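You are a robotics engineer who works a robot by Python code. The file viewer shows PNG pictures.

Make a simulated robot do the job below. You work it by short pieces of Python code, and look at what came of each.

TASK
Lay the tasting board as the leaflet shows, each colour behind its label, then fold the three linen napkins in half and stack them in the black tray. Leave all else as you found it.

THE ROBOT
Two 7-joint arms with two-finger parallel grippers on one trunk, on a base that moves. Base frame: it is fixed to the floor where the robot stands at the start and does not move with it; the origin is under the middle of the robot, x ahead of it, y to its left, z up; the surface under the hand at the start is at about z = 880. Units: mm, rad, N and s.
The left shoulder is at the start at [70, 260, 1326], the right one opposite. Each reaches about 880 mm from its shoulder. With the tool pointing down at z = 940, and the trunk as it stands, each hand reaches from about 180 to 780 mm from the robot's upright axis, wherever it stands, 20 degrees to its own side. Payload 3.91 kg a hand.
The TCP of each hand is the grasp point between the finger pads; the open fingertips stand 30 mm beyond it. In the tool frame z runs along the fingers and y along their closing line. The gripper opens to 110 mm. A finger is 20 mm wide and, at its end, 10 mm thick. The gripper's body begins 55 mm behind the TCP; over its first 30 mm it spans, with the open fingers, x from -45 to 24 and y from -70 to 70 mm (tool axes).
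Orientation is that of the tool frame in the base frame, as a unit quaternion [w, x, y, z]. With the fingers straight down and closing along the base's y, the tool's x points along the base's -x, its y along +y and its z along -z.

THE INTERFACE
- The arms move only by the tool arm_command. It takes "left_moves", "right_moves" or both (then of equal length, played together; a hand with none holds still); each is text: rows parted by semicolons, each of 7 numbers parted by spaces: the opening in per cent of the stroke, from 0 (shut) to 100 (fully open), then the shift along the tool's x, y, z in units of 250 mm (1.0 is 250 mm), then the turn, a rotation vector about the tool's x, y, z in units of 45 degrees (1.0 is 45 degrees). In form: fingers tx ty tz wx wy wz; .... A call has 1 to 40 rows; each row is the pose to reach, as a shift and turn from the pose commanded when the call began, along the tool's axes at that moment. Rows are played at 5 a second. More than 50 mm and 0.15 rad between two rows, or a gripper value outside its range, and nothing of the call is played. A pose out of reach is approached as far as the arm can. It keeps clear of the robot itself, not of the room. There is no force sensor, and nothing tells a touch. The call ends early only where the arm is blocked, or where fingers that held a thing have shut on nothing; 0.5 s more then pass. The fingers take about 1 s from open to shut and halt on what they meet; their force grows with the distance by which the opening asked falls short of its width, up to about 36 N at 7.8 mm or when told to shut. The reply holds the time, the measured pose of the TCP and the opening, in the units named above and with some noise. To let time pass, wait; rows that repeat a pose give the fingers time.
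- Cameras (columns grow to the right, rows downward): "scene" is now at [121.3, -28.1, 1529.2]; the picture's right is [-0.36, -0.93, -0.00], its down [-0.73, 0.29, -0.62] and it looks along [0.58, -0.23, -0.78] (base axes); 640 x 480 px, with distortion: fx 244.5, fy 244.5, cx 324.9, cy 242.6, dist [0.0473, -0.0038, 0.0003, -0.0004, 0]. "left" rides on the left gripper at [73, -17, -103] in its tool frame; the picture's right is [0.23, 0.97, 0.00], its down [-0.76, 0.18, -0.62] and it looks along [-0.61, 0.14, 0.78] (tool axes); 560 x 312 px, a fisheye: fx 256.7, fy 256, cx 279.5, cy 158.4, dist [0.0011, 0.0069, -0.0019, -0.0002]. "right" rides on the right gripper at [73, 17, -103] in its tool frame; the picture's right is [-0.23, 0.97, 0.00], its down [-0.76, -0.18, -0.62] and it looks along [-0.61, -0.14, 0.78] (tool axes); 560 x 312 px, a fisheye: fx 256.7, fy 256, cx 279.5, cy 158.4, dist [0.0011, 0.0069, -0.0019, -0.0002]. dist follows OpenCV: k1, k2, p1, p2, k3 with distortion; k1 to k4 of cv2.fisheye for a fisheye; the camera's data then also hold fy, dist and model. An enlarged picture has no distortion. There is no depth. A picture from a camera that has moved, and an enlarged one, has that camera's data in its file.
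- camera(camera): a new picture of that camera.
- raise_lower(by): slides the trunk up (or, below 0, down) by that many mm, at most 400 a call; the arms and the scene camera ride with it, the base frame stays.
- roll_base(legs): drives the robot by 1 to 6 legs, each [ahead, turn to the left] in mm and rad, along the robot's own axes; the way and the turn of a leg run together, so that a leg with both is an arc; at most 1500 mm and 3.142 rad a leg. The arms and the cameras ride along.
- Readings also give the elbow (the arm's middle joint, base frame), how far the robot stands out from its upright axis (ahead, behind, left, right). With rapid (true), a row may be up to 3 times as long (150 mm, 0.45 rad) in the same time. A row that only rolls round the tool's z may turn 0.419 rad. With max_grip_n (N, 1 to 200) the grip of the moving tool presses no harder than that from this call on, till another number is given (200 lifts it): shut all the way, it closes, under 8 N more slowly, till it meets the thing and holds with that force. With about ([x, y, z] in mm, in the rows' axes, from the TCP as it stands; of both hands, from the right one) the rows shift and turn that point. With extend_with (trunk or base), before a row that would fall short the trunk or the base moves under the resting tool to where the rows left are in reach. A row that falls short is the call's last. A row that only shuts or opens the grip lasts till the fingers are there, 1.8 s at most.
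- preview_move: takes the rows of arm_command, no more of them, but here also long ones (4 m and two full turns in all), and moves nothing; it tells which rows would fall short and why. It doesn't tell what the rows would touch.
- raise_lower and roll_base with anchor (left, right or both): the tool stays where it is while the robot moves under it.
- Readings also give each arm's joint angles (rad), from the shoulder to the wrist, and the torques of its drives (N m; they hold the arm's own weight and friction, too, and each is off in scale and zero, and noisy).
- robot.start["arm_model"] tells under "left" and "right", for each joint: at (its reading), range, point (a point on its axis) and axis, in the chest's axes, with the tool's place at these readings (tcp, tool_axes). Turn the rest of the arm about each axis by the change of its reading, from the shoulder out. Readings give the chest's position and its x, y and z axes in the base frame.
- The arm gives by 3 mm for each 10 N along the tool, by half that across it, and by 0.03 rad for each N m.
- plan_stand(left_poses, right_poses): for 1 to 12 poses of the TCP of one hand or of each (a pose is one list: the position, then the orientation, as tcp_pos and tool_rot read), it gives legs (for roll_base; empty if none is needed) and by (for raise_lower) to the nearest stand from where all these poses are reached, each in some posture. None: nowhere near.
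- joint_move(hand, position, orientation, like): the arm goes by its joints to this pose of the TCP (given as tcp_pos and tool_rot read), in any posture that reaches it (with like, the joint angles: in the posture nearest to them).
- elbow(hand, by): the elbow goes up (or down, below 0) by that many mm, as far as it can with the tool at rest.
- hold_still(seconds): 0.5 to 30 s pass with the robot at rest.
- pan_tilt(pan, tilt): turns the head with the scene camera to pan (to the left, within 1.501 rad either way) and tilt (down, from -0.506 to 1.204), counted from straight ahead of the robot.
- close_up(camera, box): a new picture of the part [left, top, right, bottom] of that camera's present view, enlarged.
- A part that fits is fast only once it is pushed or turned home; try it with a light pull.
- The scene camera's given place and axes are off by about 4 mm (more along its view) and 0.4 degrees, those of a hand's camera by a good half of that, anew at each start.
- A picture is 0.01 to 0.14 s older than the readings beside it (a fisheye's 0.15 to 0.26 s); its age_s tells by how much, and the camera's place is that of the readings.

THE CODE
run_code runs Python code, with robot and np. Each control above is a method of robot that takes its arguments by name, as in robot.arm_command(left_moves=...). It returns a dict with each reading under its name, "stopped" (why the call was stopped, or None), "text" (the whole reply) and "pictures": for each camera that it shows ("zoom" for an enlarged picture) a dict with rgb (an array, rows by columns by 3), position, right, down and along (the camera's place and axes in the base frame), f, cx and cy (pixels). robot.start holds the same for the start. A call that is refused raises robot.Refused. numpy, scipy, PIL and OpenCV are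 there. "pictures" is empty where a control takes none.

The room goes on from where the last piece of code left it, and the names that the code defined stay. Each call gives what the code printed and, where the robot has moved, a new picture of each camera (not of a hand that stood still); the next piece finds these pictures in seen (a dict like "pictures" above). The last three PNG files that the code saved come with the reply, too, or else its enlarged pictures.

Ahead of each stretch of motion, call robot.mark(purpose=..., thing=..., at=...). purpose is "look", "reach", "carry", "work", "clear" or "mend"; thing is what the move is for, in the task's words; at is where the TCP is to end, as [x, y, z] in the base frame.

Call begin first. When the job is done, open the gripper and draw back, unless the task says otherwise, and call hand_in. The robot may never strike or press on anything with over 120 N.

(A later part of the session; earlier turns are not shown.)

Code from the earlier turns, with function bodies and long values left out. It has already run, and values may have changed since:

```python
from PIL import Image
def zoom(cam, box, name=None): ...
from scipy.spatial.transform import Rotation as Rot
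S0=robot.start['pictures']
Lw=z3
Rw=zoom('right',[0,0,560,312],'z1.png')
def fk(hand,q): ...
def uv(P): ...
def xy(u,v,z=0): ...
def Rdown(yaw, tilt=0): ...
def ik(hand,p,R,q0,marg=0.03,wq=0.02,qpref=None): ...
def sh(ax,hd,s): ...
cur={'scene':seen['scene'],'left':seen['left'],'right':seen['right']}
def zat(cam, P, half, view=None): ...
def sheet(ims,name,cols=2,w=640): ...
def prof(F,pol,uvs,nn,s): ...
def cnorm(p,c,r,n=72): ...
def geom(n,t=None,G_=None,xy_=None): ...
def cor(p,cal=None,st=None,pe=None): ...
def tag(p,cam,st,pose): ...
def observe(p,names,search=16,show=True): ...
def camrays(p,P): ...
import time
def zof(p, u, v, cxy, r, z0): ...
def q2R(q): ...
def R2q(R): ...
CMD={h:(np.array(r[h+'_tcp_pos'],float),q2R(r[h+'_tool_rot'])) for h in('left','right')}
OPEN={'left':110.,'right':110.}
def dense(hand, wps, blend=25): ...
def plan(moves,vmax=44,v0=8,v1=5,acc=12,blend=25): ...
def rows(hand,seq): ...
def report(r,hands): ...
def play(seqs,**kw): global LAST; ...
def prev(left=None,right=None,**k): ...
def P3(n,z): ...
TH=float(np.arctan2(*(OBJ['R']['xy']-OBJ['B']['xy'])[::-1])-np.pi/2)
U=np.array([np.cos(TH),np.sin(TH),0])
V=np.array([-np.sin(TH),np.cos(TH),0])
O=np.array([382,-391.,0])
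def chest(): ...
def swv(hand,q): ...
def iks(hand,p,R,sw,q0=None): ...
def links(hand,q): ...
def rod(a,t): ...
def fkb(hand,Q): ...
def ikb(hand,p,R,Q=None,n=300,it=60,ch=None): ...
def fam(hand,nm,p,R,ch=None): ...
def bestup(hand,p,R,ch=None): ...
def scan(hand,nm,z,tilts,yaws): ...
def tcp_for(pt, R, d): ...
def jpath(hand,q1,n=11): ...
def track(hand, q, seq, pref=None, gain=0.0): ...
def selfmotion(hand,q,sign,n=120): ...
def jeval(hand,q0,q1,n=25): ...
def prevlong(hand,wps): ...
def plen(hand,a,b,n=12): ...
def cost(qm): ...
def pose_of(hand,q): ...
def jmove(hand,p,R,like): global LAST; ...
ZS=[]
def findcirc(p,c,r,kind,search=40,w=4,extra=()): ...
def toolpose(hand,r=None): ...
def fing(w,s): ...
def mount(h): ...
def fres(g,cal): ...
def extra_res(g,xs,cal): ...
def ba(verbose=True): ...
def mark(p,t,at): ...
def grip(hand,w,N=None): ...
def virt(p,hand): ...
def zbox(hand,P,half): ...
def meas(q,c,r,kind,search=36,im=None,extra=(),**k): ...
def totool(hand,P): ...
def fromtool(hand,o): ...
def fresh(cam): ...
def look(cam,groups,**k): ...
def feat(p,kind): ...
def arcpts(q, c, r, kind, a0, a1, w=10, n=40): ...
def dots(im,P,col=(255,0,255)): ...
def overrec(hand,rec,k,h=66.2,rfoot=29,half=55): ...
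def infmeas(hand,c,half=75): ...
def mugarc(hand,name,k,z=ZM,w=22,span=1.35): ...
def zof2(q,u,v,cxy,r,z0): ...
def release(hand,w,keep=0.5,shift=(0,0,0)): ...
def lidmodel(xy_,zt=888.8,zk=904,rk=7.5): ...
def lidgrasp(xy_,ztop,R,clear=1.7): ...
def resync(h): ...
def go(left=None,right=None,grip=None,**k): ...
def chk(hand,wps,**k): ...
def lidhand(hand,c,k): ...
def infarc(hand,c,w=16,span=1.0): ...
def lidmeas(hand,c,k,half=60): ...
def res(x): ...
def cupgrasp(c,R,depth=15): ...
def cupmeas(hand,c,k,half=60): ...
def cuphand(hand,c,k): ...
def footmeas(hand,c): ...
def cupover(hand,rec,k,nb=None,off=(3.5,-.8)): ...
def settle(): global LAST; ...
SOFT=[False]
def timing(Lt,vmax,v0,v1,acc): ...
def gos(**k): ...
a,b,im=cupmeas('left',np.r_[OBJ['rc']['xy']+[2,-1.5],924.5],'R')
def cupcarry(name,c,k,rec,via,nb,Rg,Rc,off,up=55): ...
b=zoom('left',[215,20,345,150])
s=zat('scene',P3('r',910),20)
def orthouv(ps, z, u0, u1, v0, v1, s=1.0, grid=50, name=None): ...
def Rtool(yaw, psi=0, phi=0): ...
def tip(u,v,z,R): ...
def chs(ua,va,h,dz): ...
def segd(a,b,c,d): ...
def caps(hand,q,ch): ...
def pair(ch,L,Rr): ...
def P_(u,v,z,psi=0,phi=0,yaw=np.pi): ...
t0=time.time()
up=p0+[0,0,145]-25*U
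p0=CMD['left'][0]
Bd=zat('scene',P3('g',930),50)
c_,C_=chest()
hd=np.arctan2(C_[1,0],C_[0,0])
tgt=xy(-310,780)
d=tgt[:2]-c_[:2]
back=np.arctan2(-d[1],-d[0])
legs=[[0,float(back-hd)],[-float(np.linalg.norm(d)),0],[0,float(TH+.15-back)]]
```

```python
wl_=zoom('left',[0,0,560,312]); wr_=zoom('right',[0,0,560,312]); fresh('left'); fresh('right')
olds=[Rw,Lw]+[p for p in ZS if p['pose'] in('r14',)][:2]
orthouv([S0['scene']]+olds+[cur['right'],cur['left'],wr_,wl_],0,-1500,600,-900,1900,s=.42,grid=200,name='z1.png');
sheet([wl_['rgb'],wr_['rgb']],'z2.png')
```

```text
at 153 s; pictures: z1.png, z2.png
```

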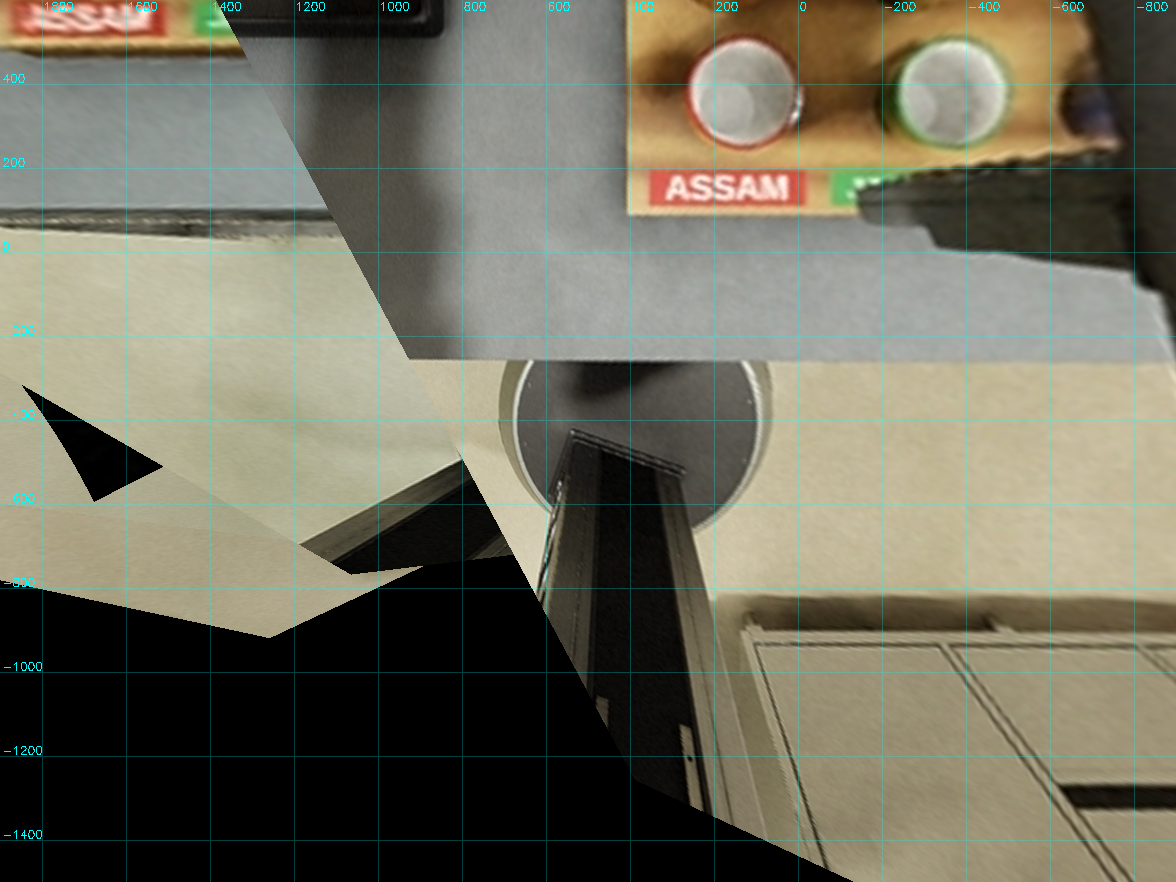

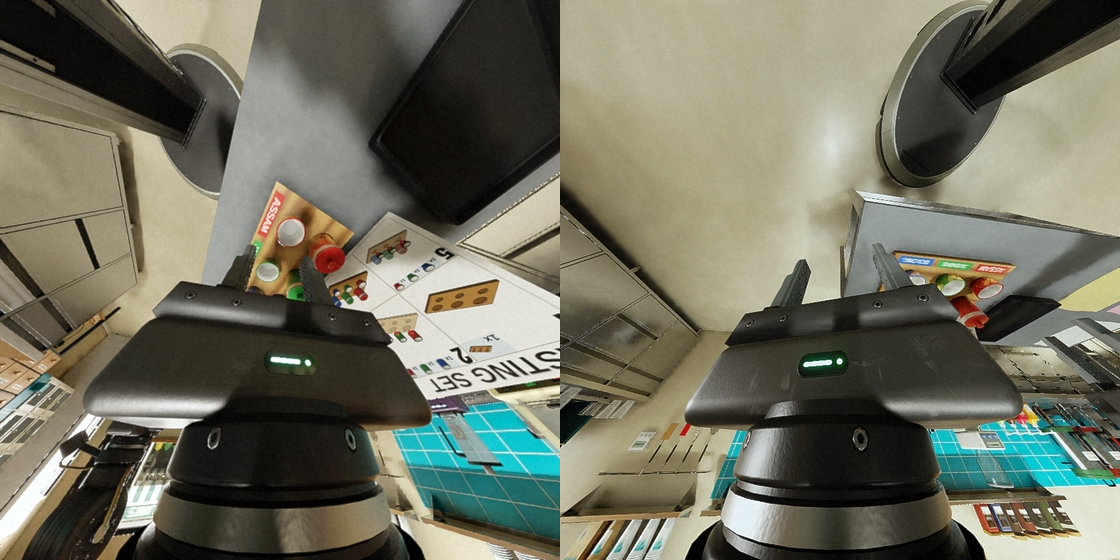

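```python
fw=np.arctan2(d[1],d[0]); legs=[[0,float(fw-hd)],[float(np.linalg.norm(d)),0],[0,float(TH+.15-fw)]]; print(legs)
mark('reach','yellow napkin',xy(130,985,1095))
r=robot.roll_base(legs=legs); LAST=r; print(r['text'])
c_,C_=chest(); print(uv(c_),np.arctan2(C_[1,0],C_[0,0])-TH)
```

```text
[[0, 1.8952804107636467], [377.6197363714646, 0], [0, -1.4080810559416235]]
time: 164.2
left_tcp_pos: [643.2, 571.4, 1094.6]
left_tool_rot: [-0.001, 0.467, 0.884, -0.002]
left_width: 44.9
left_joint angles: [1.785, 0.321, -1.944, 2.068, -1.204, 0.04, 2.321]
left_joint torques: [20.04, -0.81, 8.53, -1.38, 0.0, -0.23, 0.39]
left_elbow: [640.0, 793.0, 1443.0]
right_tcp_pos: [688.7, 129.8, 1090.4]
right_tool_rot: [0.001, -0.335, 0.942, 0.001]
right_width: 76.4
right_joint angles: [1.801, 0.75, -2.014, 1.943, -1.243, 0.056, 2.047]
right_joint torques: [19.24, -2.49, 7.83, -0.14, 0.07, 0.06, -0.19]
right_elbow: [564.0, -56.0, 1430.0]
trunk travel left (down, up): [-886.0, 54.0]
robot x, y, heading: [204.3, 441.8, -0.006]
stands out: [540.0, 280.0, 420.0, 580.0]
chest position: [206.0, 442.4, 1375.6]
chest axes: [[1.0, -0.005, -0.0001], [0.005, 1.0, 0.0005], [0.0001, -0.0005, 1.0]]
head pan, tilt: [0.349, 0.852]
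[-344.8  778.9 1375.6] 0.2036907984519732
at 164 s; pictures: scene, right, left
```

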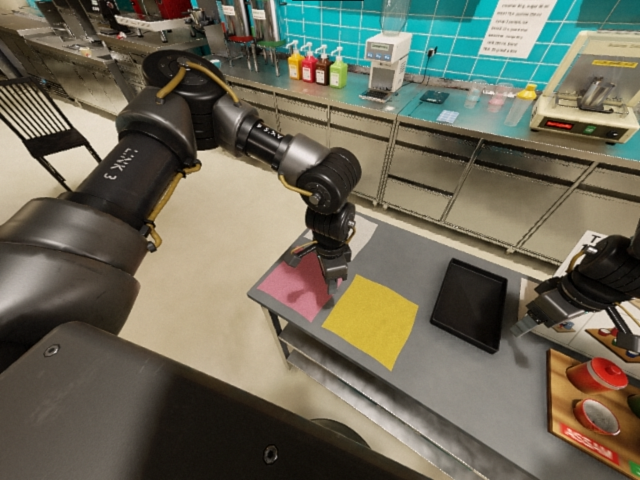

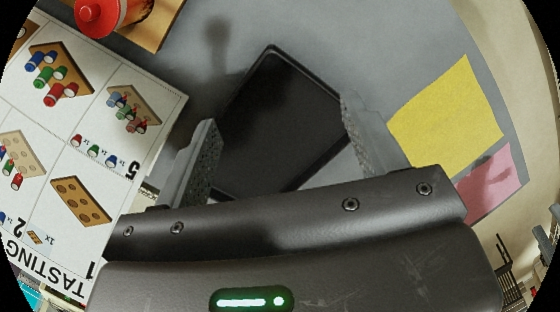

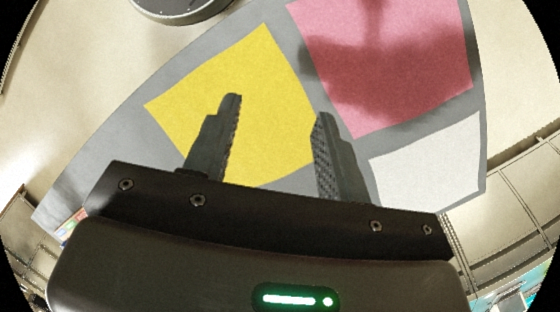

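```python
resync('left'); resync('right')
O1,U1,V1,TH1=O.copy(),U.copy(),V.copy(),TH
def sz(box): return cor(tag(zoom('scene',box),'scene',1,'new'))
def hz(h,box): return cor(tag(zoom(h,box),h,1,'new'))
fresh('scene'); SN=[cor(tag(cur['scene'],'scene',1,'new'))]+[sz(b) for b in([240,200,400,320],[310,260,470,380],[410,245,570,365],[520,330,640,470])]
LN=[cor(tag(fresh('left'),'left',1,'new')),hz('left',[130,10,330,200]),hz('left',[280,0,490,200])]
RN=[cor(tag(fresh('right'),'right',1,'new')),hz('right',[170,30,370,210])]
orthouv(SN,879,-40,600,300,1320,s=1.2,name='z1.png'); orthouv(LN,879,-40,600,300,1320,s=1.2,name='z2.png'); orthouv(RN,879,-40,600,300,1320,s=1.2,name='z3.png');
```

```text
at 164 s; pictures: z1.png, z2.png, z3.png
```

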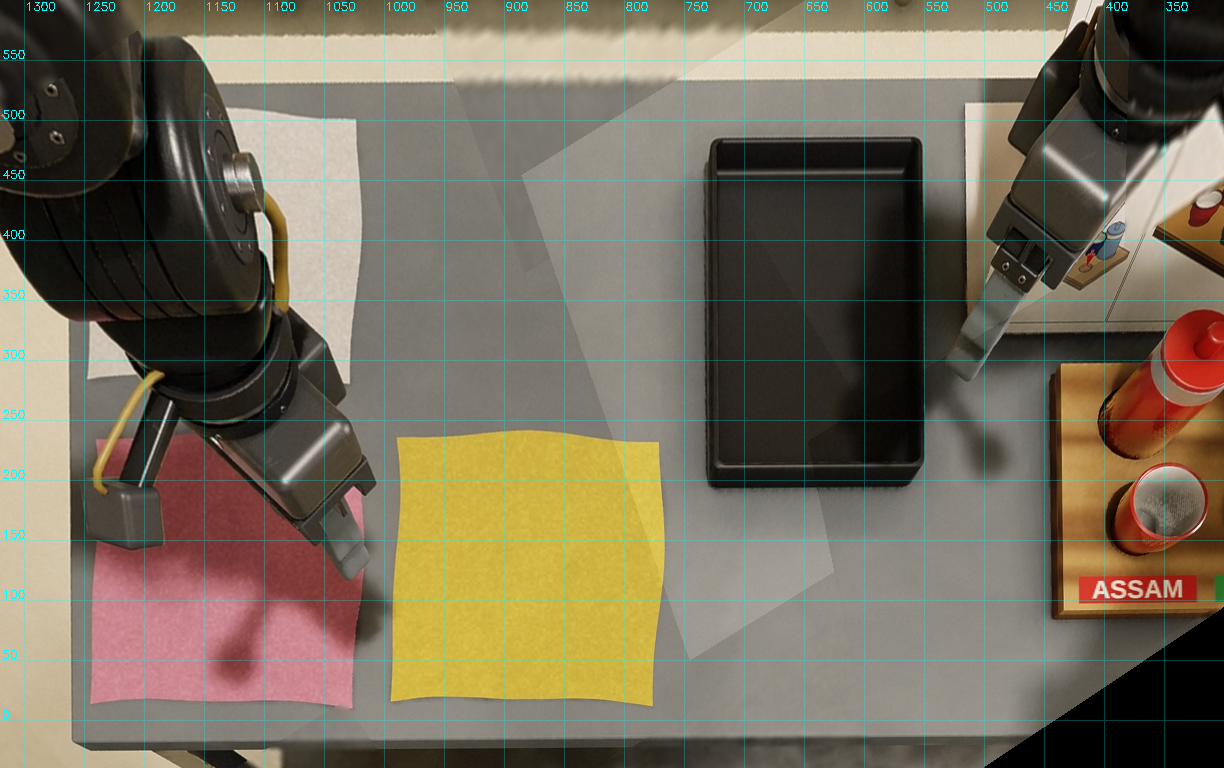

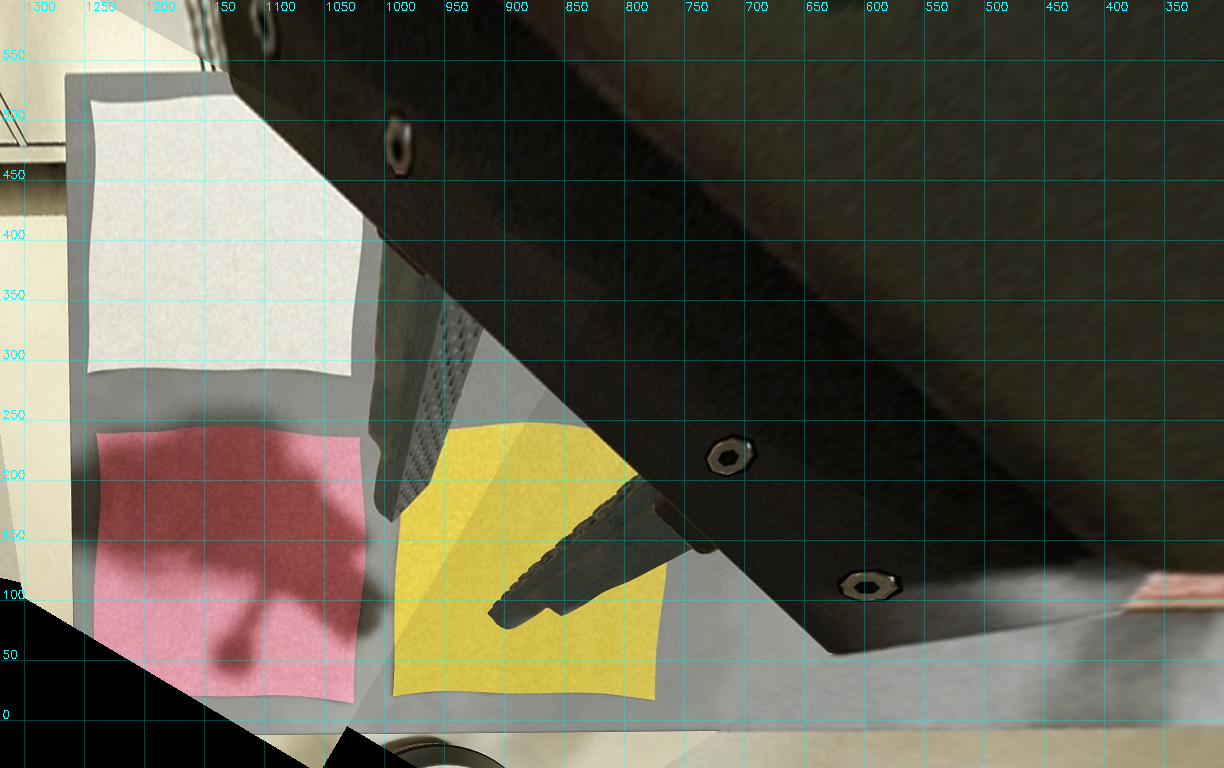

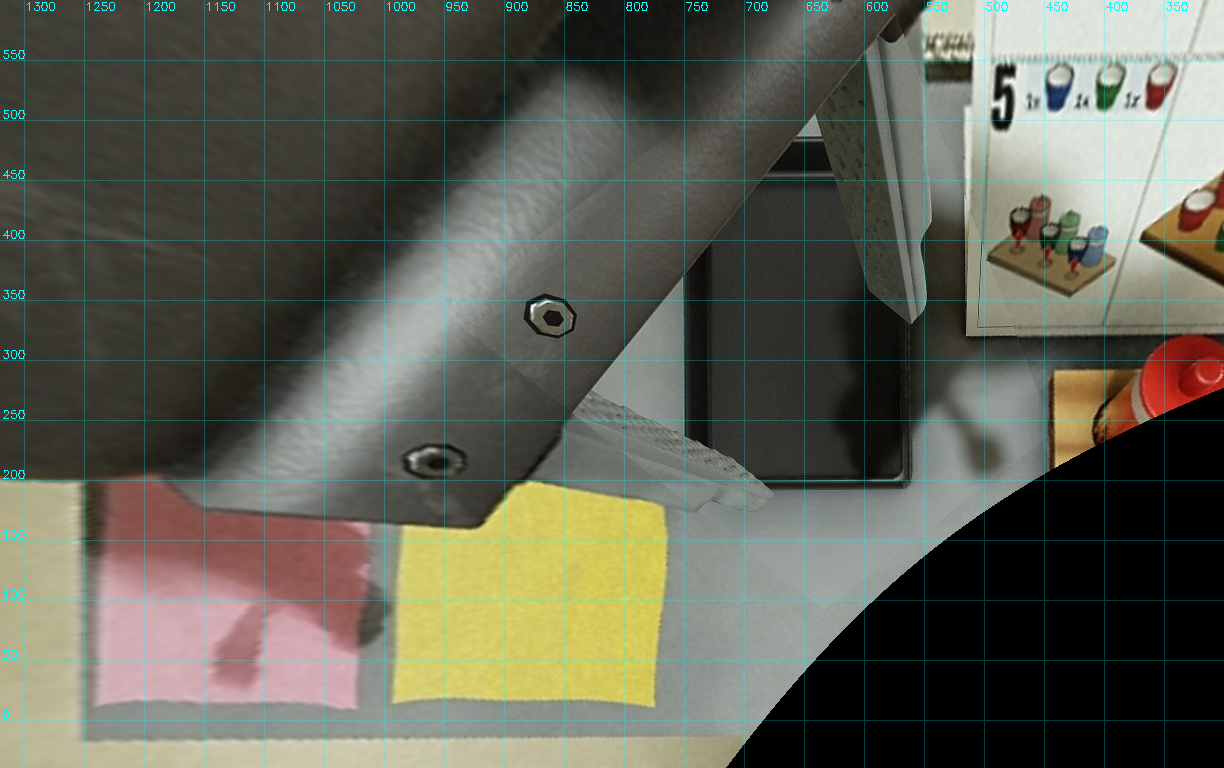

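```python
c_,C_=chest()
for dh,dz in((0,-100),(0,-140),(-.06,-100)):
    ch=(c_+[0,0,dz],Rot.from_euler('z',dh).as_matrix()@C_)
    print(dh,dz,'pick',pair(ch,P_(36,885,880),P_(224,880,880)),'up',pair(ch,P_(80,830,1020,.1),P_(268,830,1020,.1)),
      'drag',[round(float(bestup('left',*P_(u_,v_,880,yaw=y),ch=ch)[1]),2) for u_,v_,y in((303,1138,np.pi),(300,1042,np.pi),(32,1138,np.pi),(126,1035,-np.pi/2),(126,782,-np.pi/2),(30,790,np.pi))])
    for psi in(.15,.25,.35):
        print('   psi',psi,'start',[pair(ch,P_(232,605,995,psi,ph),P_(420,605,995,psi,.25)) for ph in(.5,.7)],'end',[pair(ch,P_(232,700,892,psi,ph),P_(420,700,892,psi,.05)) for ph in(.2,.35)])
```

```text
0 -100 pick (0.37, 0.3, 39) up (0.29, 0.4, 38) drag [-1.0, 0.09, 0.4, 0.42, 0.13, 0.18]
   psi 0.15 start [(-1.0, 0.2, -99), (0.1, 0.2, 50)] end [(-1.0, 0.09, -99), (0.09, 0.09, 11)]
   psi 0.25 start [(0.0, 0.28, 36), (0.14, 0.28, 52)] end [(0.03, 0.39, 22), (0.15, 0.39, 39)]
   psi 0.35 start [(0.03, 0.3, 26), (0.16, 0.3, 44)] end [(0.08, 0.43, 20), (0.19, 0.43, 30)]
0 -140 pick (0.39, 0.31, 39) up (0.29, 0.38, 38) drag [0.03, 0.18, 0.38, 0.41, 0.14, 0.18]
   psi 0.15 start [(-1.0, 0.16, -99), (0.11, 0.16, 48)] end [(-1.0, 0.19, -99), (0.11, 0.19, 16)]
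   psi 0.25 start [(0.0, 0.23, 36), (0.14, 0.23, 52)] end [(0.03, 0.39, 22), (0.16, 0.39, 39)]
   psi 0.35 start [(0.03, 0.28, 26), (0.16, 0.28, 44)] end [(0.08, 0.45, 20), (0.19, 0.45, 30)]
-0.06 -100 pick (0.42, 0.2, 39) up (0.32, 0.33, 38) drag [0.18, 0.31, 0.38, 0.43, 0.2, 0.23]
   psi 0.15 start [(0.05, -1.0, -99), (0.19, -1.0, -99)] end [(0.06, -1.0, -99), (0.19, -1.0, -99)]
   psi 0.25 start [(0.09, 0.26, 27), (0.22, 0.26, 52)] end [(0.12, 0.22, -4), (0.24, 0.22, 29)]
   psi 0.35 start [(0.11, 0.3, 26), (0.24, 0.3, 44)] end [(0.16, 0.42, 20), (0.27, 0.42, 30)]
at 164 s; pictures: none, as the robot has not moved
```

```python
RV=Rtool(np.pi)
YL=(35.,885.); YR=(225.,880.)
mark('reach','yellow napkin',tip(*YL,915,RV))
r=robot.raise_lower(by=-110); LAST=r; resync('left'); resync('right'); report(r,['left','right'])
wl=[(tip(YL[0],YL[1],925,RV),RV,40)]; wr=[(tip(YR[0],YR[1],925,RV),RV,40)]
gos(left=wl,right=wr)
def views(u0=-40,u1=330,v0=700,v1=1070,z=881,s=1.7):
    out=[]
    for h in('left','right'):
        ps=[virt(fresh(h),h),virt(zoom(h,[130,0,430,200]),h)]; orthouv(ps,z,u0,u1,v0,v1,s=s,name='t.png'); out.append(np.array(Image.open('t.png')))
    return out
sheet(views(),'z1.png',w=700)
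```

```text
left t 166.1 tcp [642.8, 571.8, 985.3] err [0. 0. 0.] mrad [0. 0. 0.] w 44.9 elbow uv [   7.1 1211.8 1334. ] q [1.787, 0.319, -1.946, 2.068, -1.203, 0.042, 2.321]
right t 166.1 tcp [688.8, 130.2, 981.5] err [0. 0. 0.] mrad [0. 0. 0.] w 76.4 elbow uv [ 108.6  365.4 1321. ] q [1.801, 0.75, -2.012, 1.941, -1.244, 0.056, 2.046]
left t 171.6 tcp [600.0, 467.4, 953.7] err [ 0.4 -0.1 -1.1] mrad [ 4.  -0.4  0.4] w 38.9 elbow uv [  42.2 1089.4 1334. ] q [1.791, -0.019, -2.032, 2.002, -1.065, 0.016, 0.197]
right t 171.6 tcp [784.4, 424.0, 954.1] err [-0.   0.7 -0.7] mrad [ 0.2  2.  -3.8] w 41.4 elbow uv [ 123.3  682.4 1319. ] q [1.766, -0.12, -2.206, 1.22, -1.0, 0.398, 0.031]
at 172 s; pictures: scene, right, left, t.png, z1.png
```

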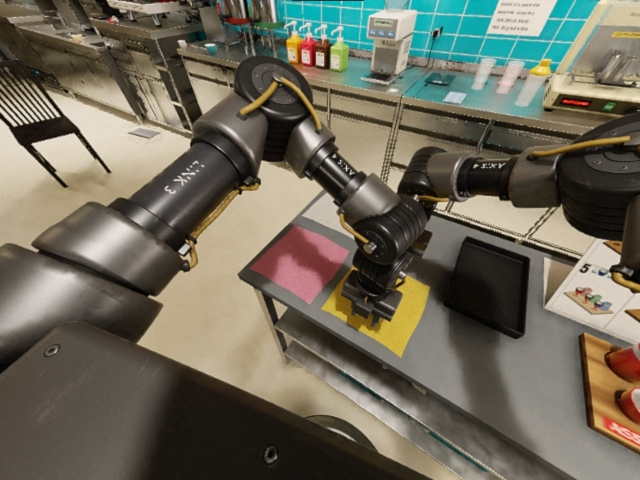

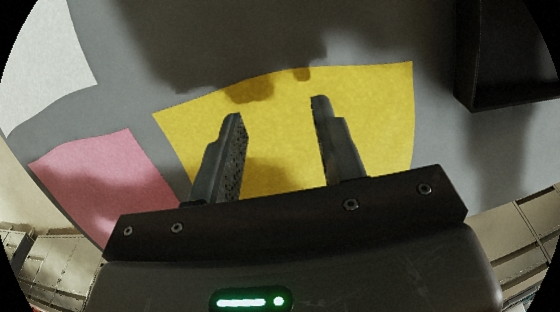

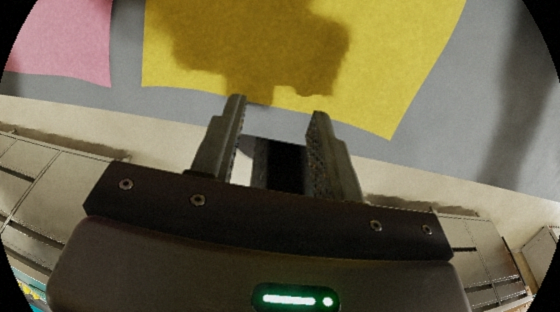

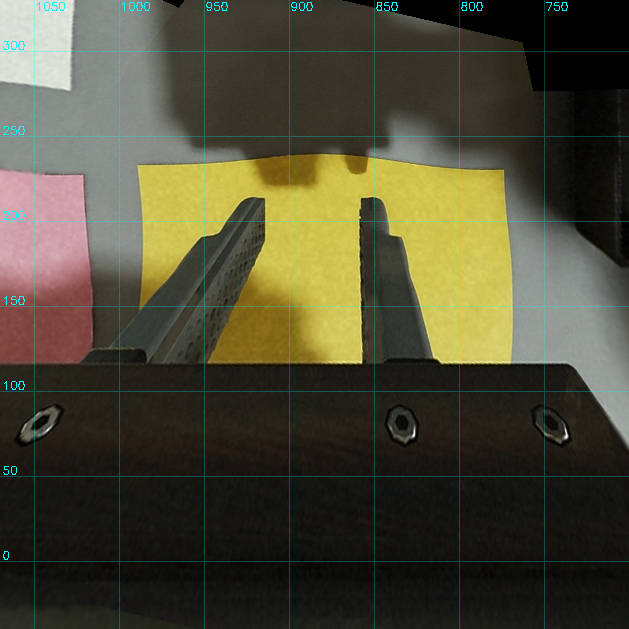

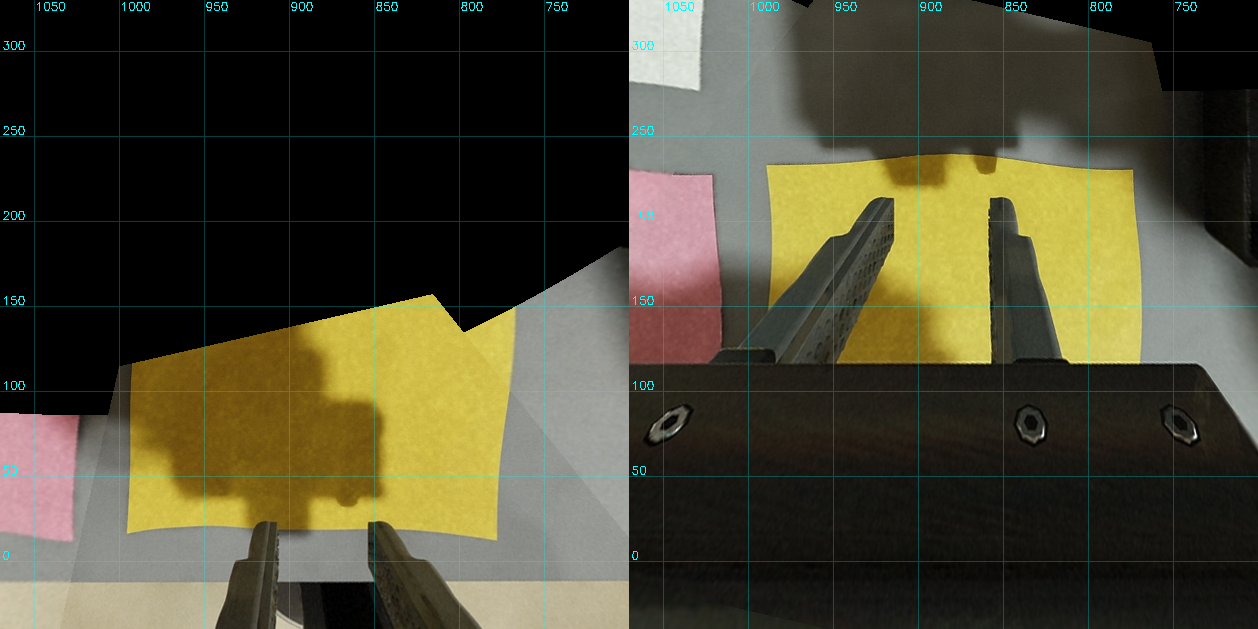

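```python
YL=(36.,886.5); YR=(222.5,881.5)
mark('reach','yellow napkin',tip(*YL,879,RV))
tq0=(LAST['left_joint torques'],LAST['right_joint torques'])
go(left=[(tip(*YL,900,RV),),(tip(*YL,879,RV),)],right=[(tip(*YR,899,RV),),(tip(*YR,877.5,RV),)],vmax=14,v0=6,v1=2,acc=3,blend=5)
print(tq0,LAST['left_joint torques'],LAST['right_joint torques'],sep='\n')
sheet([zoom(h,[200,40,360,200])['rgb'] for h in('left','right')],'z1.png')
```

```text
left t 173.2 tcp [601.5, 468.9, 911.6] err [0.6 0.1 2.8] mrad [ 1.6 -4.2 -1.8] w 38.9 elbow uv [  46.8 1087.3 1298. ] q [1.696, -0.03, -2.087, 1.941, -1.042, -0.063, 0.143]
right t 173.2 tcp [782.1, 426.9, 910.9] err [-0.2  1.6  3.6] mrad [-0.4 -4.  -3.8] w 39.3 elbow uv [ 123.8  689.6 1283. ] q [1.667, -0.14, -2.213, 1.15, -0.993, 0.339, -0.003]
([19.08, 0.1, 8.06, -1.7, 0.08, -0.22, 0.37], [23.69, 0.61, 5.52, -2.54, 0.01, 0.0, -0.16])
[16.18, -0.67, 6.48, -0.3, 0.25, -0.09, 0.38]
[19.62, -0.12, 4.35, -0.97, 0.24, -0.05, -0.16]
at 173 s; pictures: scene, right, left, z1.png
```

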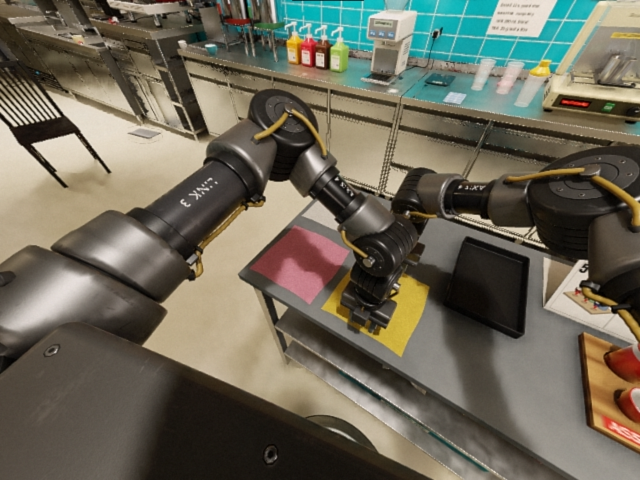

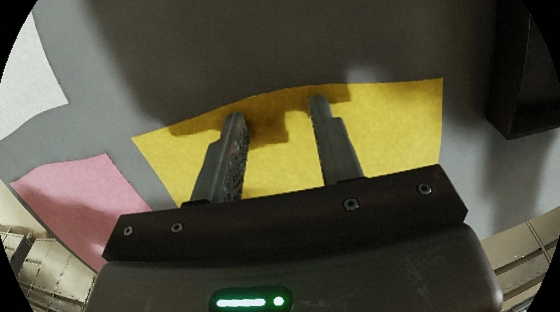

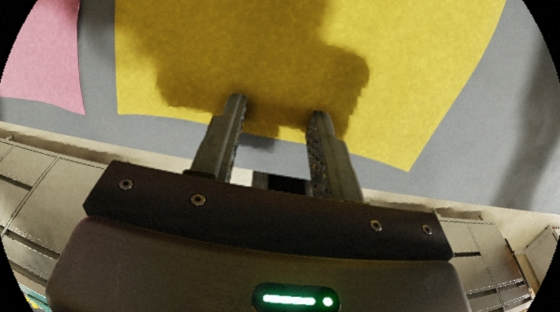

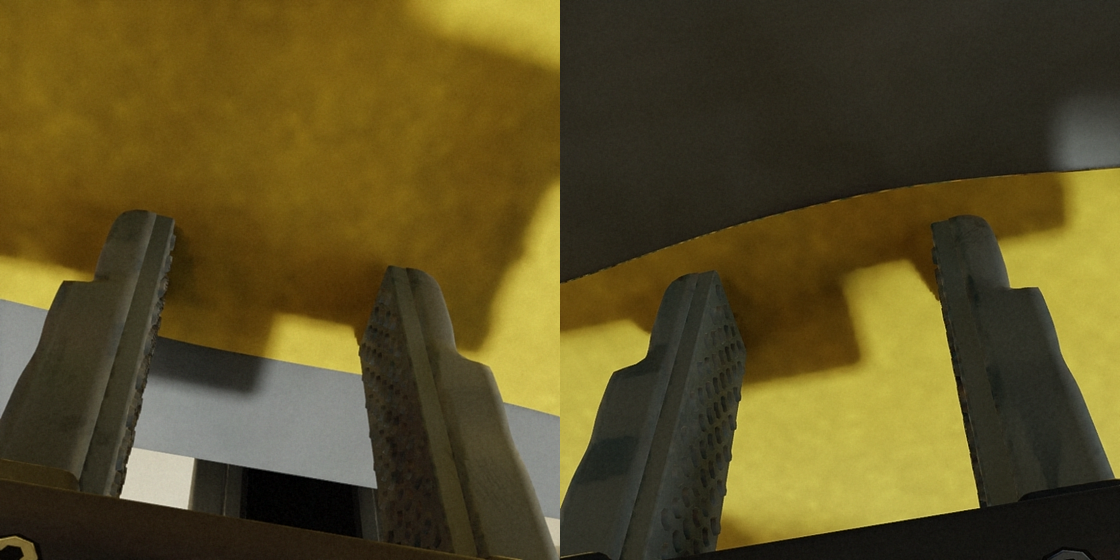

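```python
def pinch(hands,dz,w0=40,N=25):
    ws=[w for w in np.arange(w0-4.5,12,-4.5)]+[0,0]
    seqs={h:[(CMD[h][0]+[0,0,dz[h]],CMD[h][1],float(w)) for w in ws] for h in hands}
    return play(seqs,max_grip_n=N)
mark('work','yellow napkin',CMD['left'][0])
pinch(['left','right'],{'left':.8,'right':1.4})
sheet([zoom(h,[170,10,390,230])['rgb'] for h in('left','right')],'z1.png'); sheet(views(),'z2.png',w=700)
```

```text
left t 174.5 tcp [602.0, 469.4, 911.9] err [1.1 0.6 2.3] mrad [ 0.   0.  -1.8] w 29.8 elbow uv [  46.5 1088.3 1298. ] q [1.698, -0.026, -2.086, 1.941, -1.042, -0.059, 0.141]
right t 174.5 tcp [782.6, 427.0, 911.0] err [0.3 1.7 2.3] mrad [-2.2 -1.8 -1.8] w 30.0 elbow uv [ 123.8  689.6 1283. ] q [1.669, -0.141, -2.211, 1.152, -0.995, 0.34, -0.003]
STOPPED stopped in row 2 (right hand): the held thing left the tool; the commanded pose is now the measured one
time: 174.5
left_tcp_pos: [602.0, 469.4, 911.9]
left_tool_rot: [0.0, 0.994, -0.105, 0.0]
left_width: 29.8
left_joint angles: [1.698, -0.026, -2.086, 1.941, -1.042, -0.059, 0.141]
left_joint torques: [18.76, 0.15, 7.83, -1.25, 0.08, -0.4, 0.34]
left_elbow: [653.0, 664.0, 1298.0]
right_tcp_pos: [782.6, 427.0, 911.0]
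right_tool_rot: [0.001, 0.994, -0.105, 0.001]
right_width: 30.0
right_joint angles: [1.669, -0.141, -2.211, 1.152, -0.995, 0.34, -0.003]
right_joint torques: [22.79, -0.33, 4.87, -2.46, 0.32, -0.18, -0.22]
right_elbow: [646.0, 258.0, 1283.0]
left joints allow a turn about the tool's z of: [3.316, -2.793]
right joints allow a turn about the tool's z of: [3.316, -3.142]
trunk travel left (down, up): [-775.0, 165.0]
robot x, y, heading: [204.3, 441.8, -0.006]
stands out: [670.0, 280.0, 330.0, 320.0]
chest position: [205.2, 443.0, 1265.0]
chest axes: [[1.0, -0.0051, 0.0004], [0.0051, 1.0, 0.0001], [-0.0004, -0.0001, 1.0]]
head pan, tilt: [0.349, 0.852]
stopped in row 2 (right hand): the held thing left the tool; the commanded pose is now the measured one
Traceback (most recent call last):
  File "code92", line 6, in <module>
    pinch(['left','right'],{'left':.8,'right':1.4})
    ~~~~~^^^^^^^^^^^^^^^^^^^^^^^^^^^^^^^^^^^^^^^^^^
  File "code92", line 4, in pinch
    return play(seqs,max_grip_n=N)
  File "code13", line 56, in play
    if r['stopped']: print(r['text']); raise RuntimeError('stopped')
                                       ^^^^^^^^^^^^^^^^^^^^^^^^^^^^^
RuntimeError: stopped
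at 174 s; pictures: scene, right, left
```

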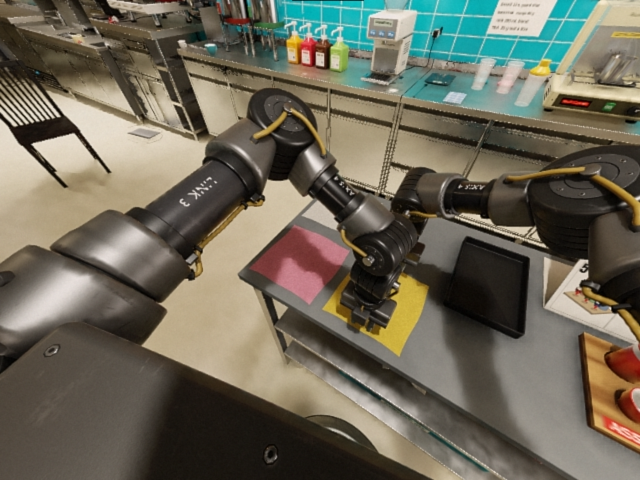

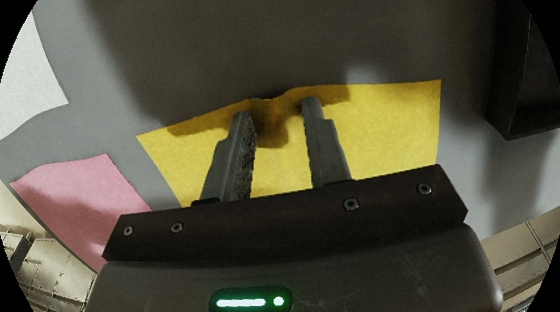

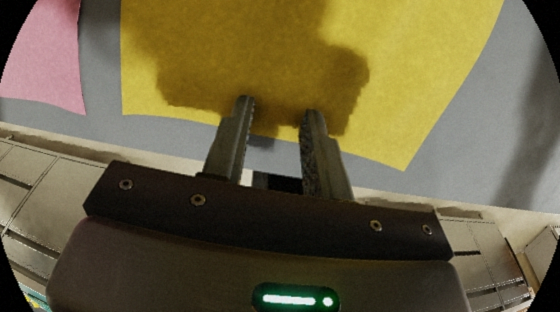

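```python
def play(seqs,**kw):
    global LAST
    r=robot.arm_command(**{h+'_moves':rows(h,s) for h,s in seqs.items()},**kw); LAST=r
    for h,s in seqs.items(): CMD[h]=(s[-1][0],s[-1][1]); OPEN[h]=s[-1][2]
    report(r,seqs)
    if r['stopped'] or 'out of reach' in r['text']:
        print([l for l in r['text'].split('\n') if 'stopped' in l or 'reach' in l])
        for h in('left','right'): CMD[h]=toolpose(h)
        for h in seqs: OPEN[h]=r[h+'_width']
        raise RuntimeError('stopped')
    return r
for h in('left','right'): resync(h)
mark('work','yellow napkin',CMD['left'][0])
play({h:[(CMD[h][0]-[0,0,2.0],RV,OPEN[h]),(CMD[h][0]-[0,0,2.0],RV,0)] for h in('left','right')},max_grip_n=7.5)
sheet([zoom(h,[170,10,390,230])['rgb'] for h in('left','right')],'z1.png'); sheet(views(),'z2.png',w=700)
```

```text
left t 176.9 tcp [601.7, 469.1, 911.7] err [-0.3 -0.3  1.8] mrad [-0.6 -6.  -1.6] w 2.0 elbow uv [  46.5 1088.3 1298. ] q [1.696, -0.028, -2.086, 1.944, -1.044, -0.07, 0.147]
right t 176.9 tcp [782.5, 427.6, 910.9] err [-0.1  0.6  1.9] mrad [-0.6 -6.   2.4] w 9.7 elbow uv [ 123.8  689.6 1283. ] q [1.667, -0.14, -2.211, 1.154, -0.993, 0.335, -0.007]
at 177 s; pictures: scene, right, left, z1.png, t.png, z2.png
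```

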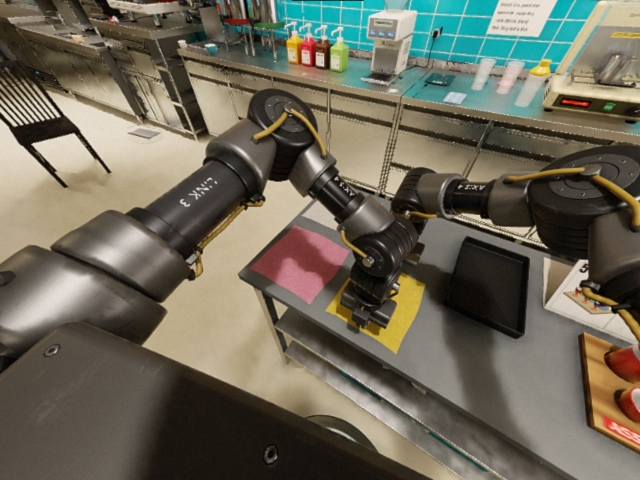

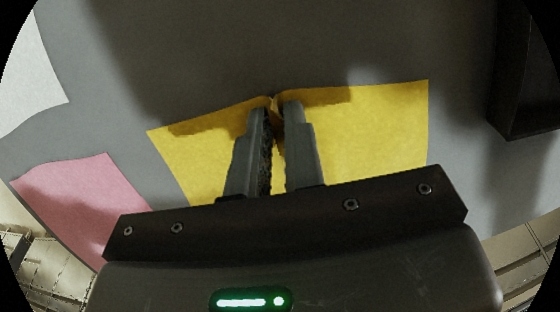

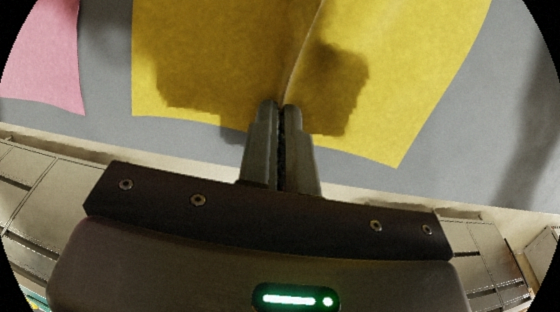

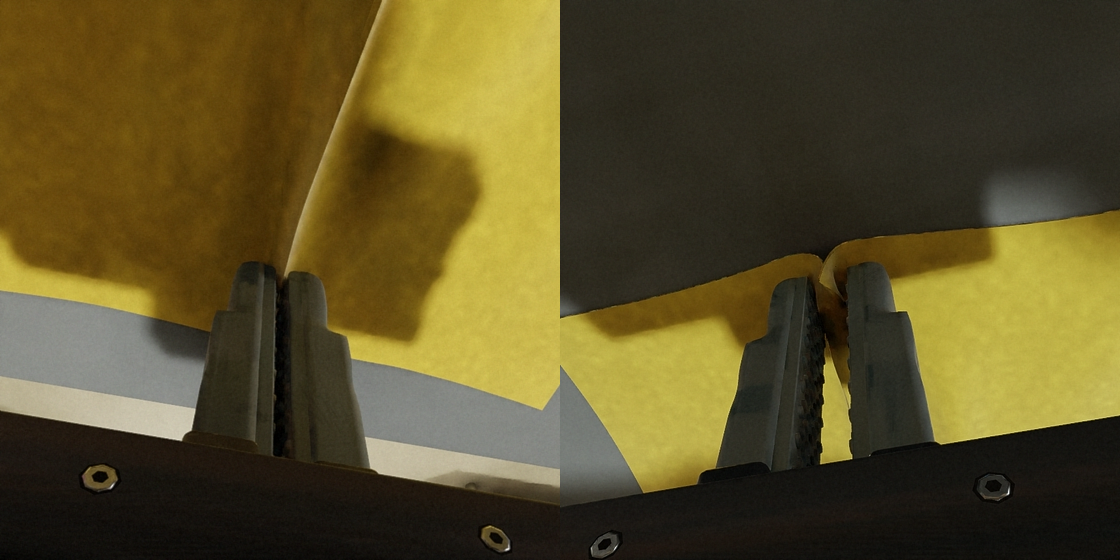

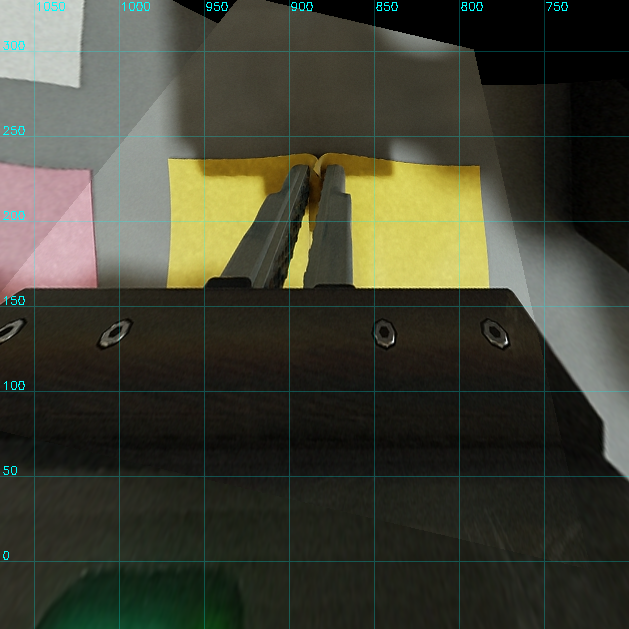

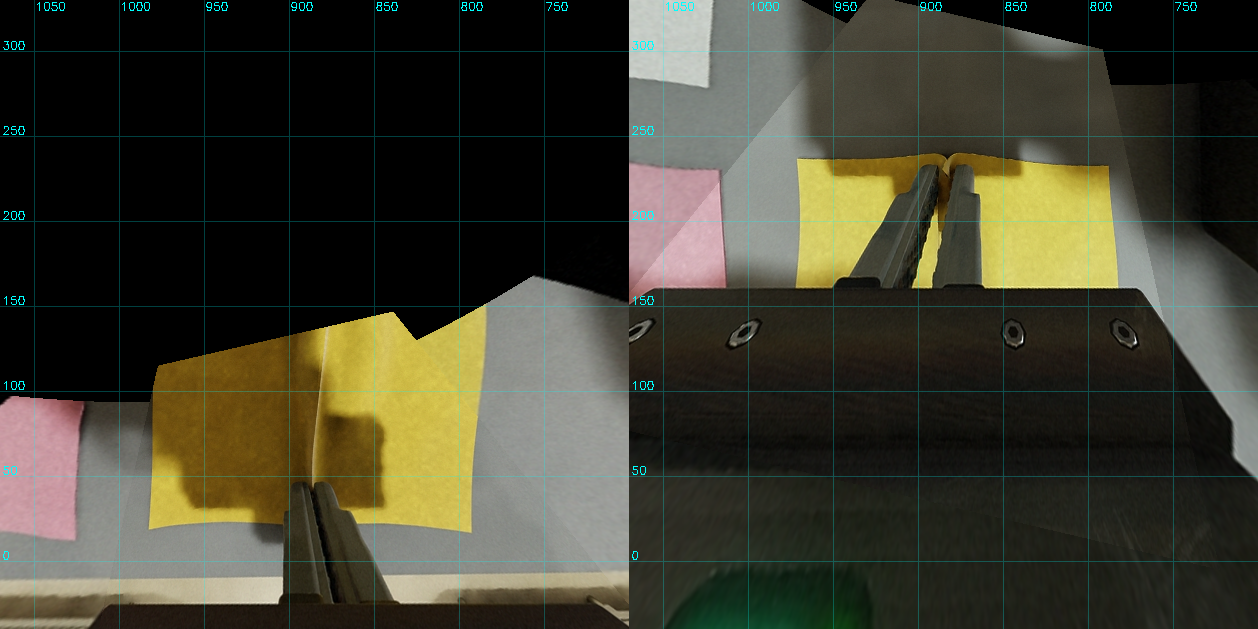

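```python
play({h:[(CMD[h][0],RV,0)] for h in('left','right')},max_grip_n=30)
assert LAST['right_width']<7 and LAST['left_width']<7
def tipuv(h): return uv(CMD[h][0]+CMD[h][1][:,2]*29.8)
a,b=tipuv('left'),tipuv('right'); print(a,b); SP=float(np.linalg.norm((b-a)[:2]))-1.5
def both(uc,vc,z,psi=0,phl=0,phr=0,w=None,skew=0):
    Rl,Rr=Rtool(np.pi,psi,phl),Rtool(np.pi,psi,phr)
    return (tip(uc-SP/2,vc+skew,z+.7,Rl),Rl,w),(tip(uc+SP/2,vc-skew,z,Rr),Rr,w)
def plan2(keys,vmax=30,v0=6,v1=4,acc=8,blend=25,soft=False):
    # keys: rows of (uc,vc,z,psi,phl,phr,skew); both hands share one timing
    K=np.array(keys,float); L=np.array([max(np.linalg.norm(K[i+1,:3]-K[i,:3]),333*np.abs(K[i+1,3:6]-K[i,3:6]).max(),1e-3) for i in range(len(K)-1)]); S=np.r_[0,np.cumsum(L)]
    def at(s):
        p=np.array([np.interp(s,S,K[:,k]) for k in range(K.shape[1])])
        for i in range(1,len(K)-1):
            b=min(blend,L[i-1]*.5,L[i]*.5)
            if abs(s-S[i])<b:
                t=(s-S[i]+b)/(2*b); A=K[i]+(K[i-1]-K[i])*b/L[i-1]; B=K[i]+(K[i+1]-K[i])*b/L[i]; p=(1-t)**2*A+2*t*(1-t)*K[i]+t*t*B
        return p
    SOFT[0]=soft; s,t=timing(S[-1],vmax,v0,v1,acc); SOFT[0]=False; n=max(1,int(np.ceil(t[-1])))
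    ks=[at(np.interp(k/n*t[-1],t,s)) for k in range(1,n+1)]; ps=[both(*k[:6],w=0,skew=k[6]) for k in ks]
    return {'left':[p[0] for p in ps],'right':[p[1] for p in ps]}
def pv(s): 
    t=robot.preview_move(**{h+'_moves':rows(h,x) for h,x in s.items()})['text']; print(len(list(s.values())[0]),t); return 'every row is in reach' in t
def go2(keys,**k):
    s=plan2([KEY[0]]+keys,**k)
    if not pv(s): raise RuntimeError('short')
    r=play(s); KEY[0]=keys[-1]; return r
KEY=[[(a[0]+b[0])/2,(a[1]+b[1])/2,880,0,0,0,(a[1]-b[1])/2]]; k0=KEY[0]
mark('work','yellow napkin',both(k0[0]+20,k0[1]-10,1005)[0][0])
go2([[k0[0],k0[1],970,0,0,0,k0[6]],[k0[0]+20,k0[1]-10,1010,.08,.05,0,0]],vmax=18)
fresh('scene'); s=zat('scene',xy(150,875,950),55); sheet([s['rgb']]+[zoom(h,[150,0,410,260])['rgb'] for h in('left','right')],'z1.png',cols=3)
```

```text
left t 177.9 tcp [601.6, 469.0, 911.7] err [-0.4 -0.4  1.8] mrad [-0.8 -8.  -1.6] w 1.8 elbow uv [  46.8 1087.3 1298. ] q [1.696, -0.028, -2.086, 1.946, -1.044, -0.072, 0.148]
right t 177.9 tcp [782.6, 427.6, 910.9] err [0.  0.6 1.9] mrad [ 1.6 -4.2 -1.6] w 8.1 elbow uv [ 123.8  689.6 1282. ] q [1.667, -0.14, -2.211, 1.15, -0.993, 0.337, -0.005]
Traceback (most recent call last):
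  File "code94", line 2, in <module>
    assert LAST['right_width']<7 and LAST['left_width']<7
           ^^^^^^^^^^^^^^^^^^^^^^^^^^^^^^^^^^^^^^^^^^^^^^
AssertionError
at 178 s; pictures: scene
```

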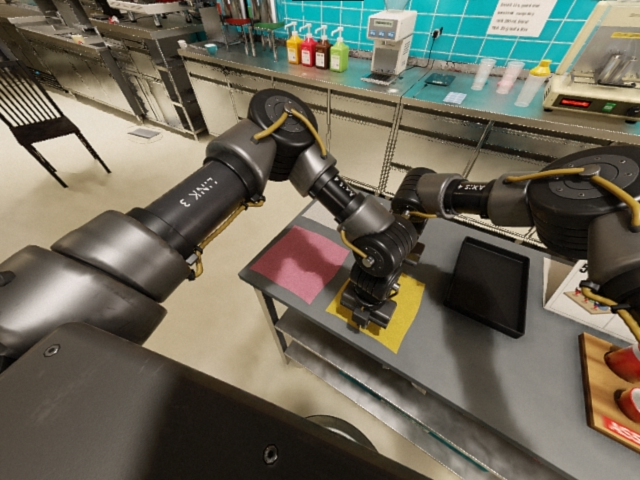

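```python
sheet([zoom('right',[245,75,305,135])['rgb'],zoom('right',[230,90,330,190])['rgb'],zoom('left',[250,60,320,130])['rgb']],'z1.png',cols=3)
```

```text
at 178 s; pictures: z1.png
```

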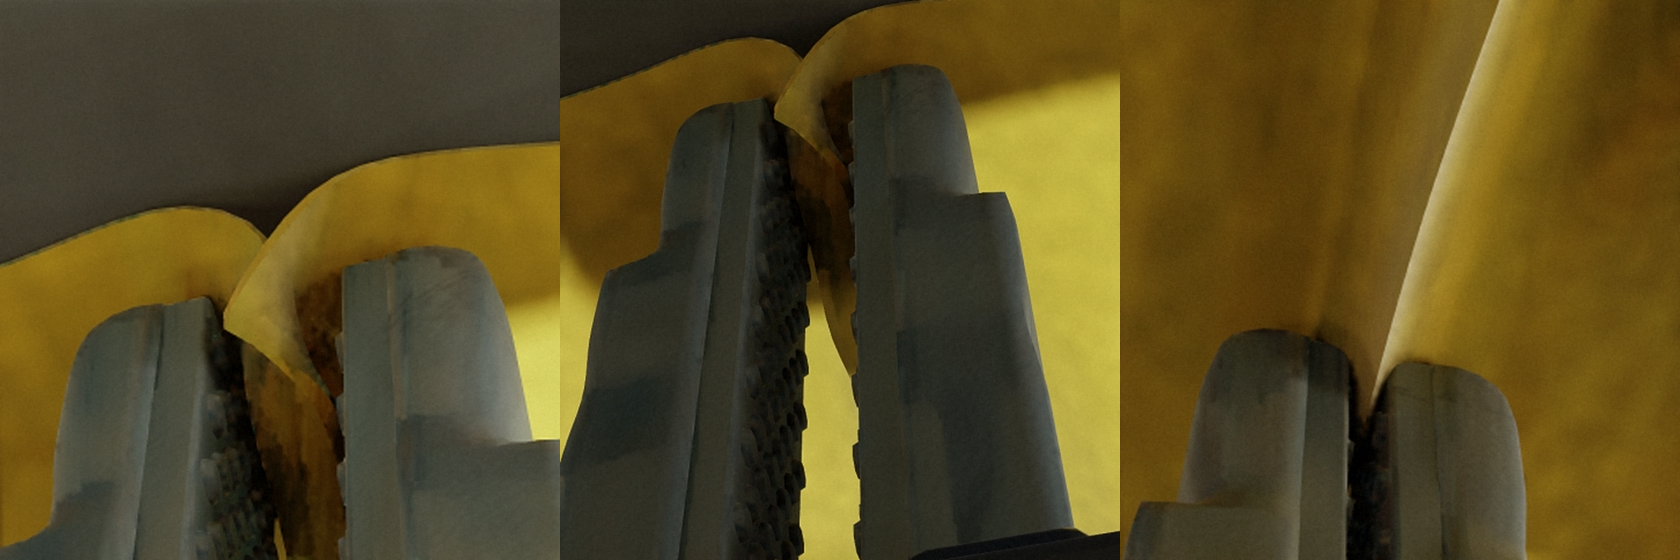

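```python
def tipuv(h): return uv(CMD[h][0]+CMD[h][1][:,2]*29.8)
a,b=tipuv('left'),tipuv('right'); print(a,b); SP=float(np.linalg.norm((b-a)[:2]))-1.5
def both(uc,vc,z,psi=0,phl=0,phr=0,w=None,skew=0):
    Rl,Rr=Rtool(np.pi,psi,phl),Rtool(np.pi,psi,phr)
    return (tip(uc-SP/2,vc+skew,z+.7,Rl),Rl,w),(tip(uc+SP/2,vc-skew,z,Rr),Rr,w)
def plan2(keys,vmax=30,v0=6,v1=4,acc=8,blend=25,soft=False):
    # keys: rows of (uc,vc,z,psi,phl,phr,skew); both hands share one timing
    K=np.array(keys,float); L=np.array([max(np.linalg.norm(K[i+1,:3]-K[i,:3]),333*np.abs(K[i+1,3:6]-K[i,3:6]).max(),1e-3) for i in range(len(K)-1)]); S=np.r_[0,np.cumsum(L)]
    def at(s):
        p=np.array([np.interp(s,S,K[:,k]) for k in range(K.shape[1])])
        for i in range(1,len(K)-1):
            b=min(blend,L[i-1]*.5,L[i]*.5)
            if abs(s-S[i])<b:
                t=(s-S[i]+b)/(2*b); A=K[i]+(K[i-1]-K[i])*b/L[i-1]; B=K[i]+(K[i+1]-K[i])*b/L[i]; p=(1-t)**2*A+2*t*(1-t)*K[i]+t*t*B
        return p
    SOFT[0]=soft; s,t=timing(S[-1],vmax,v0,v1,acc); SOFT[0]=False; n=max(1,int(np.ceil(t[-1])))
    ks=[at(np.interp(k/n*t[-1],t,s)) for k in range(1,n+1)]; ps=[both(*k[:6],w=0,skew=k[6]) for k in ks]
    return {'left':[p[0] for p in ps],'right':[p[1] for p in ps]}
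def pv(s): 
    t=robot.preview_move(**{h+'_moves':rows(h,x) for h,x in s.items()})['text']; print(len(list(s.values())[0]),t); return 'every row is in reach' in t
def go2(keys,**k):
    s=plan2([KEY[0]]+keys,**k)
    if not pv(s): raise RuntimeError('short')
    r=play(s); KEY[0]=keys[-1]; return r
KEY=[[(a[0]+b[0])/2,(a[1]+b[1])/2,880,0,0,0,(a[1]-b[1])/2]]; k0=KEY[0]
mark('work','yellow napkin',both(k0[0]+20,k0[1]-10,1005)[0][0])
go2([[k0[0],k0[1],970,0,0,0,k0[6]],[k0[0]+20,k0[1]-10,1010,.08,.05,0,0]],vmax=18)
fresh('scene'); s=zat('scene',xy(150,875,950),55); sheet([s['rgb']]+[zoom(h,[150,0,410,260])['rgb'] for h in('left','right')],'z1.png',cols=3)
```

```text
[ 37.  887.3 880.1] [222.4 883.2 879.2]
9 every row is in reach
left t 180.4 tcp [617.8, 455.3, 1039.5] err [ 0.   0.  -0.9] mrad [-0.1 -1.8 -3.9] w 1.8 elbow uv [  22.2 1106.6 1397. ] q [1.951, 0.04, -1.899, 2.053, -1.094, 0.108, 0.225]
right t 180.4 tcp [797.7, 415.3, 1038.7] err [ 0.2 -0.4 -1. ] mrad [ 0.4 -0.5 -3.8] w 7.8 elbow uv [ 117.8  664.8 1374. ] q [1.904, -0.073, -2.105, 1.285, -1.119, 0.393, 0.014]
at 181 s; pictures: scene, right, left, z1.png
```

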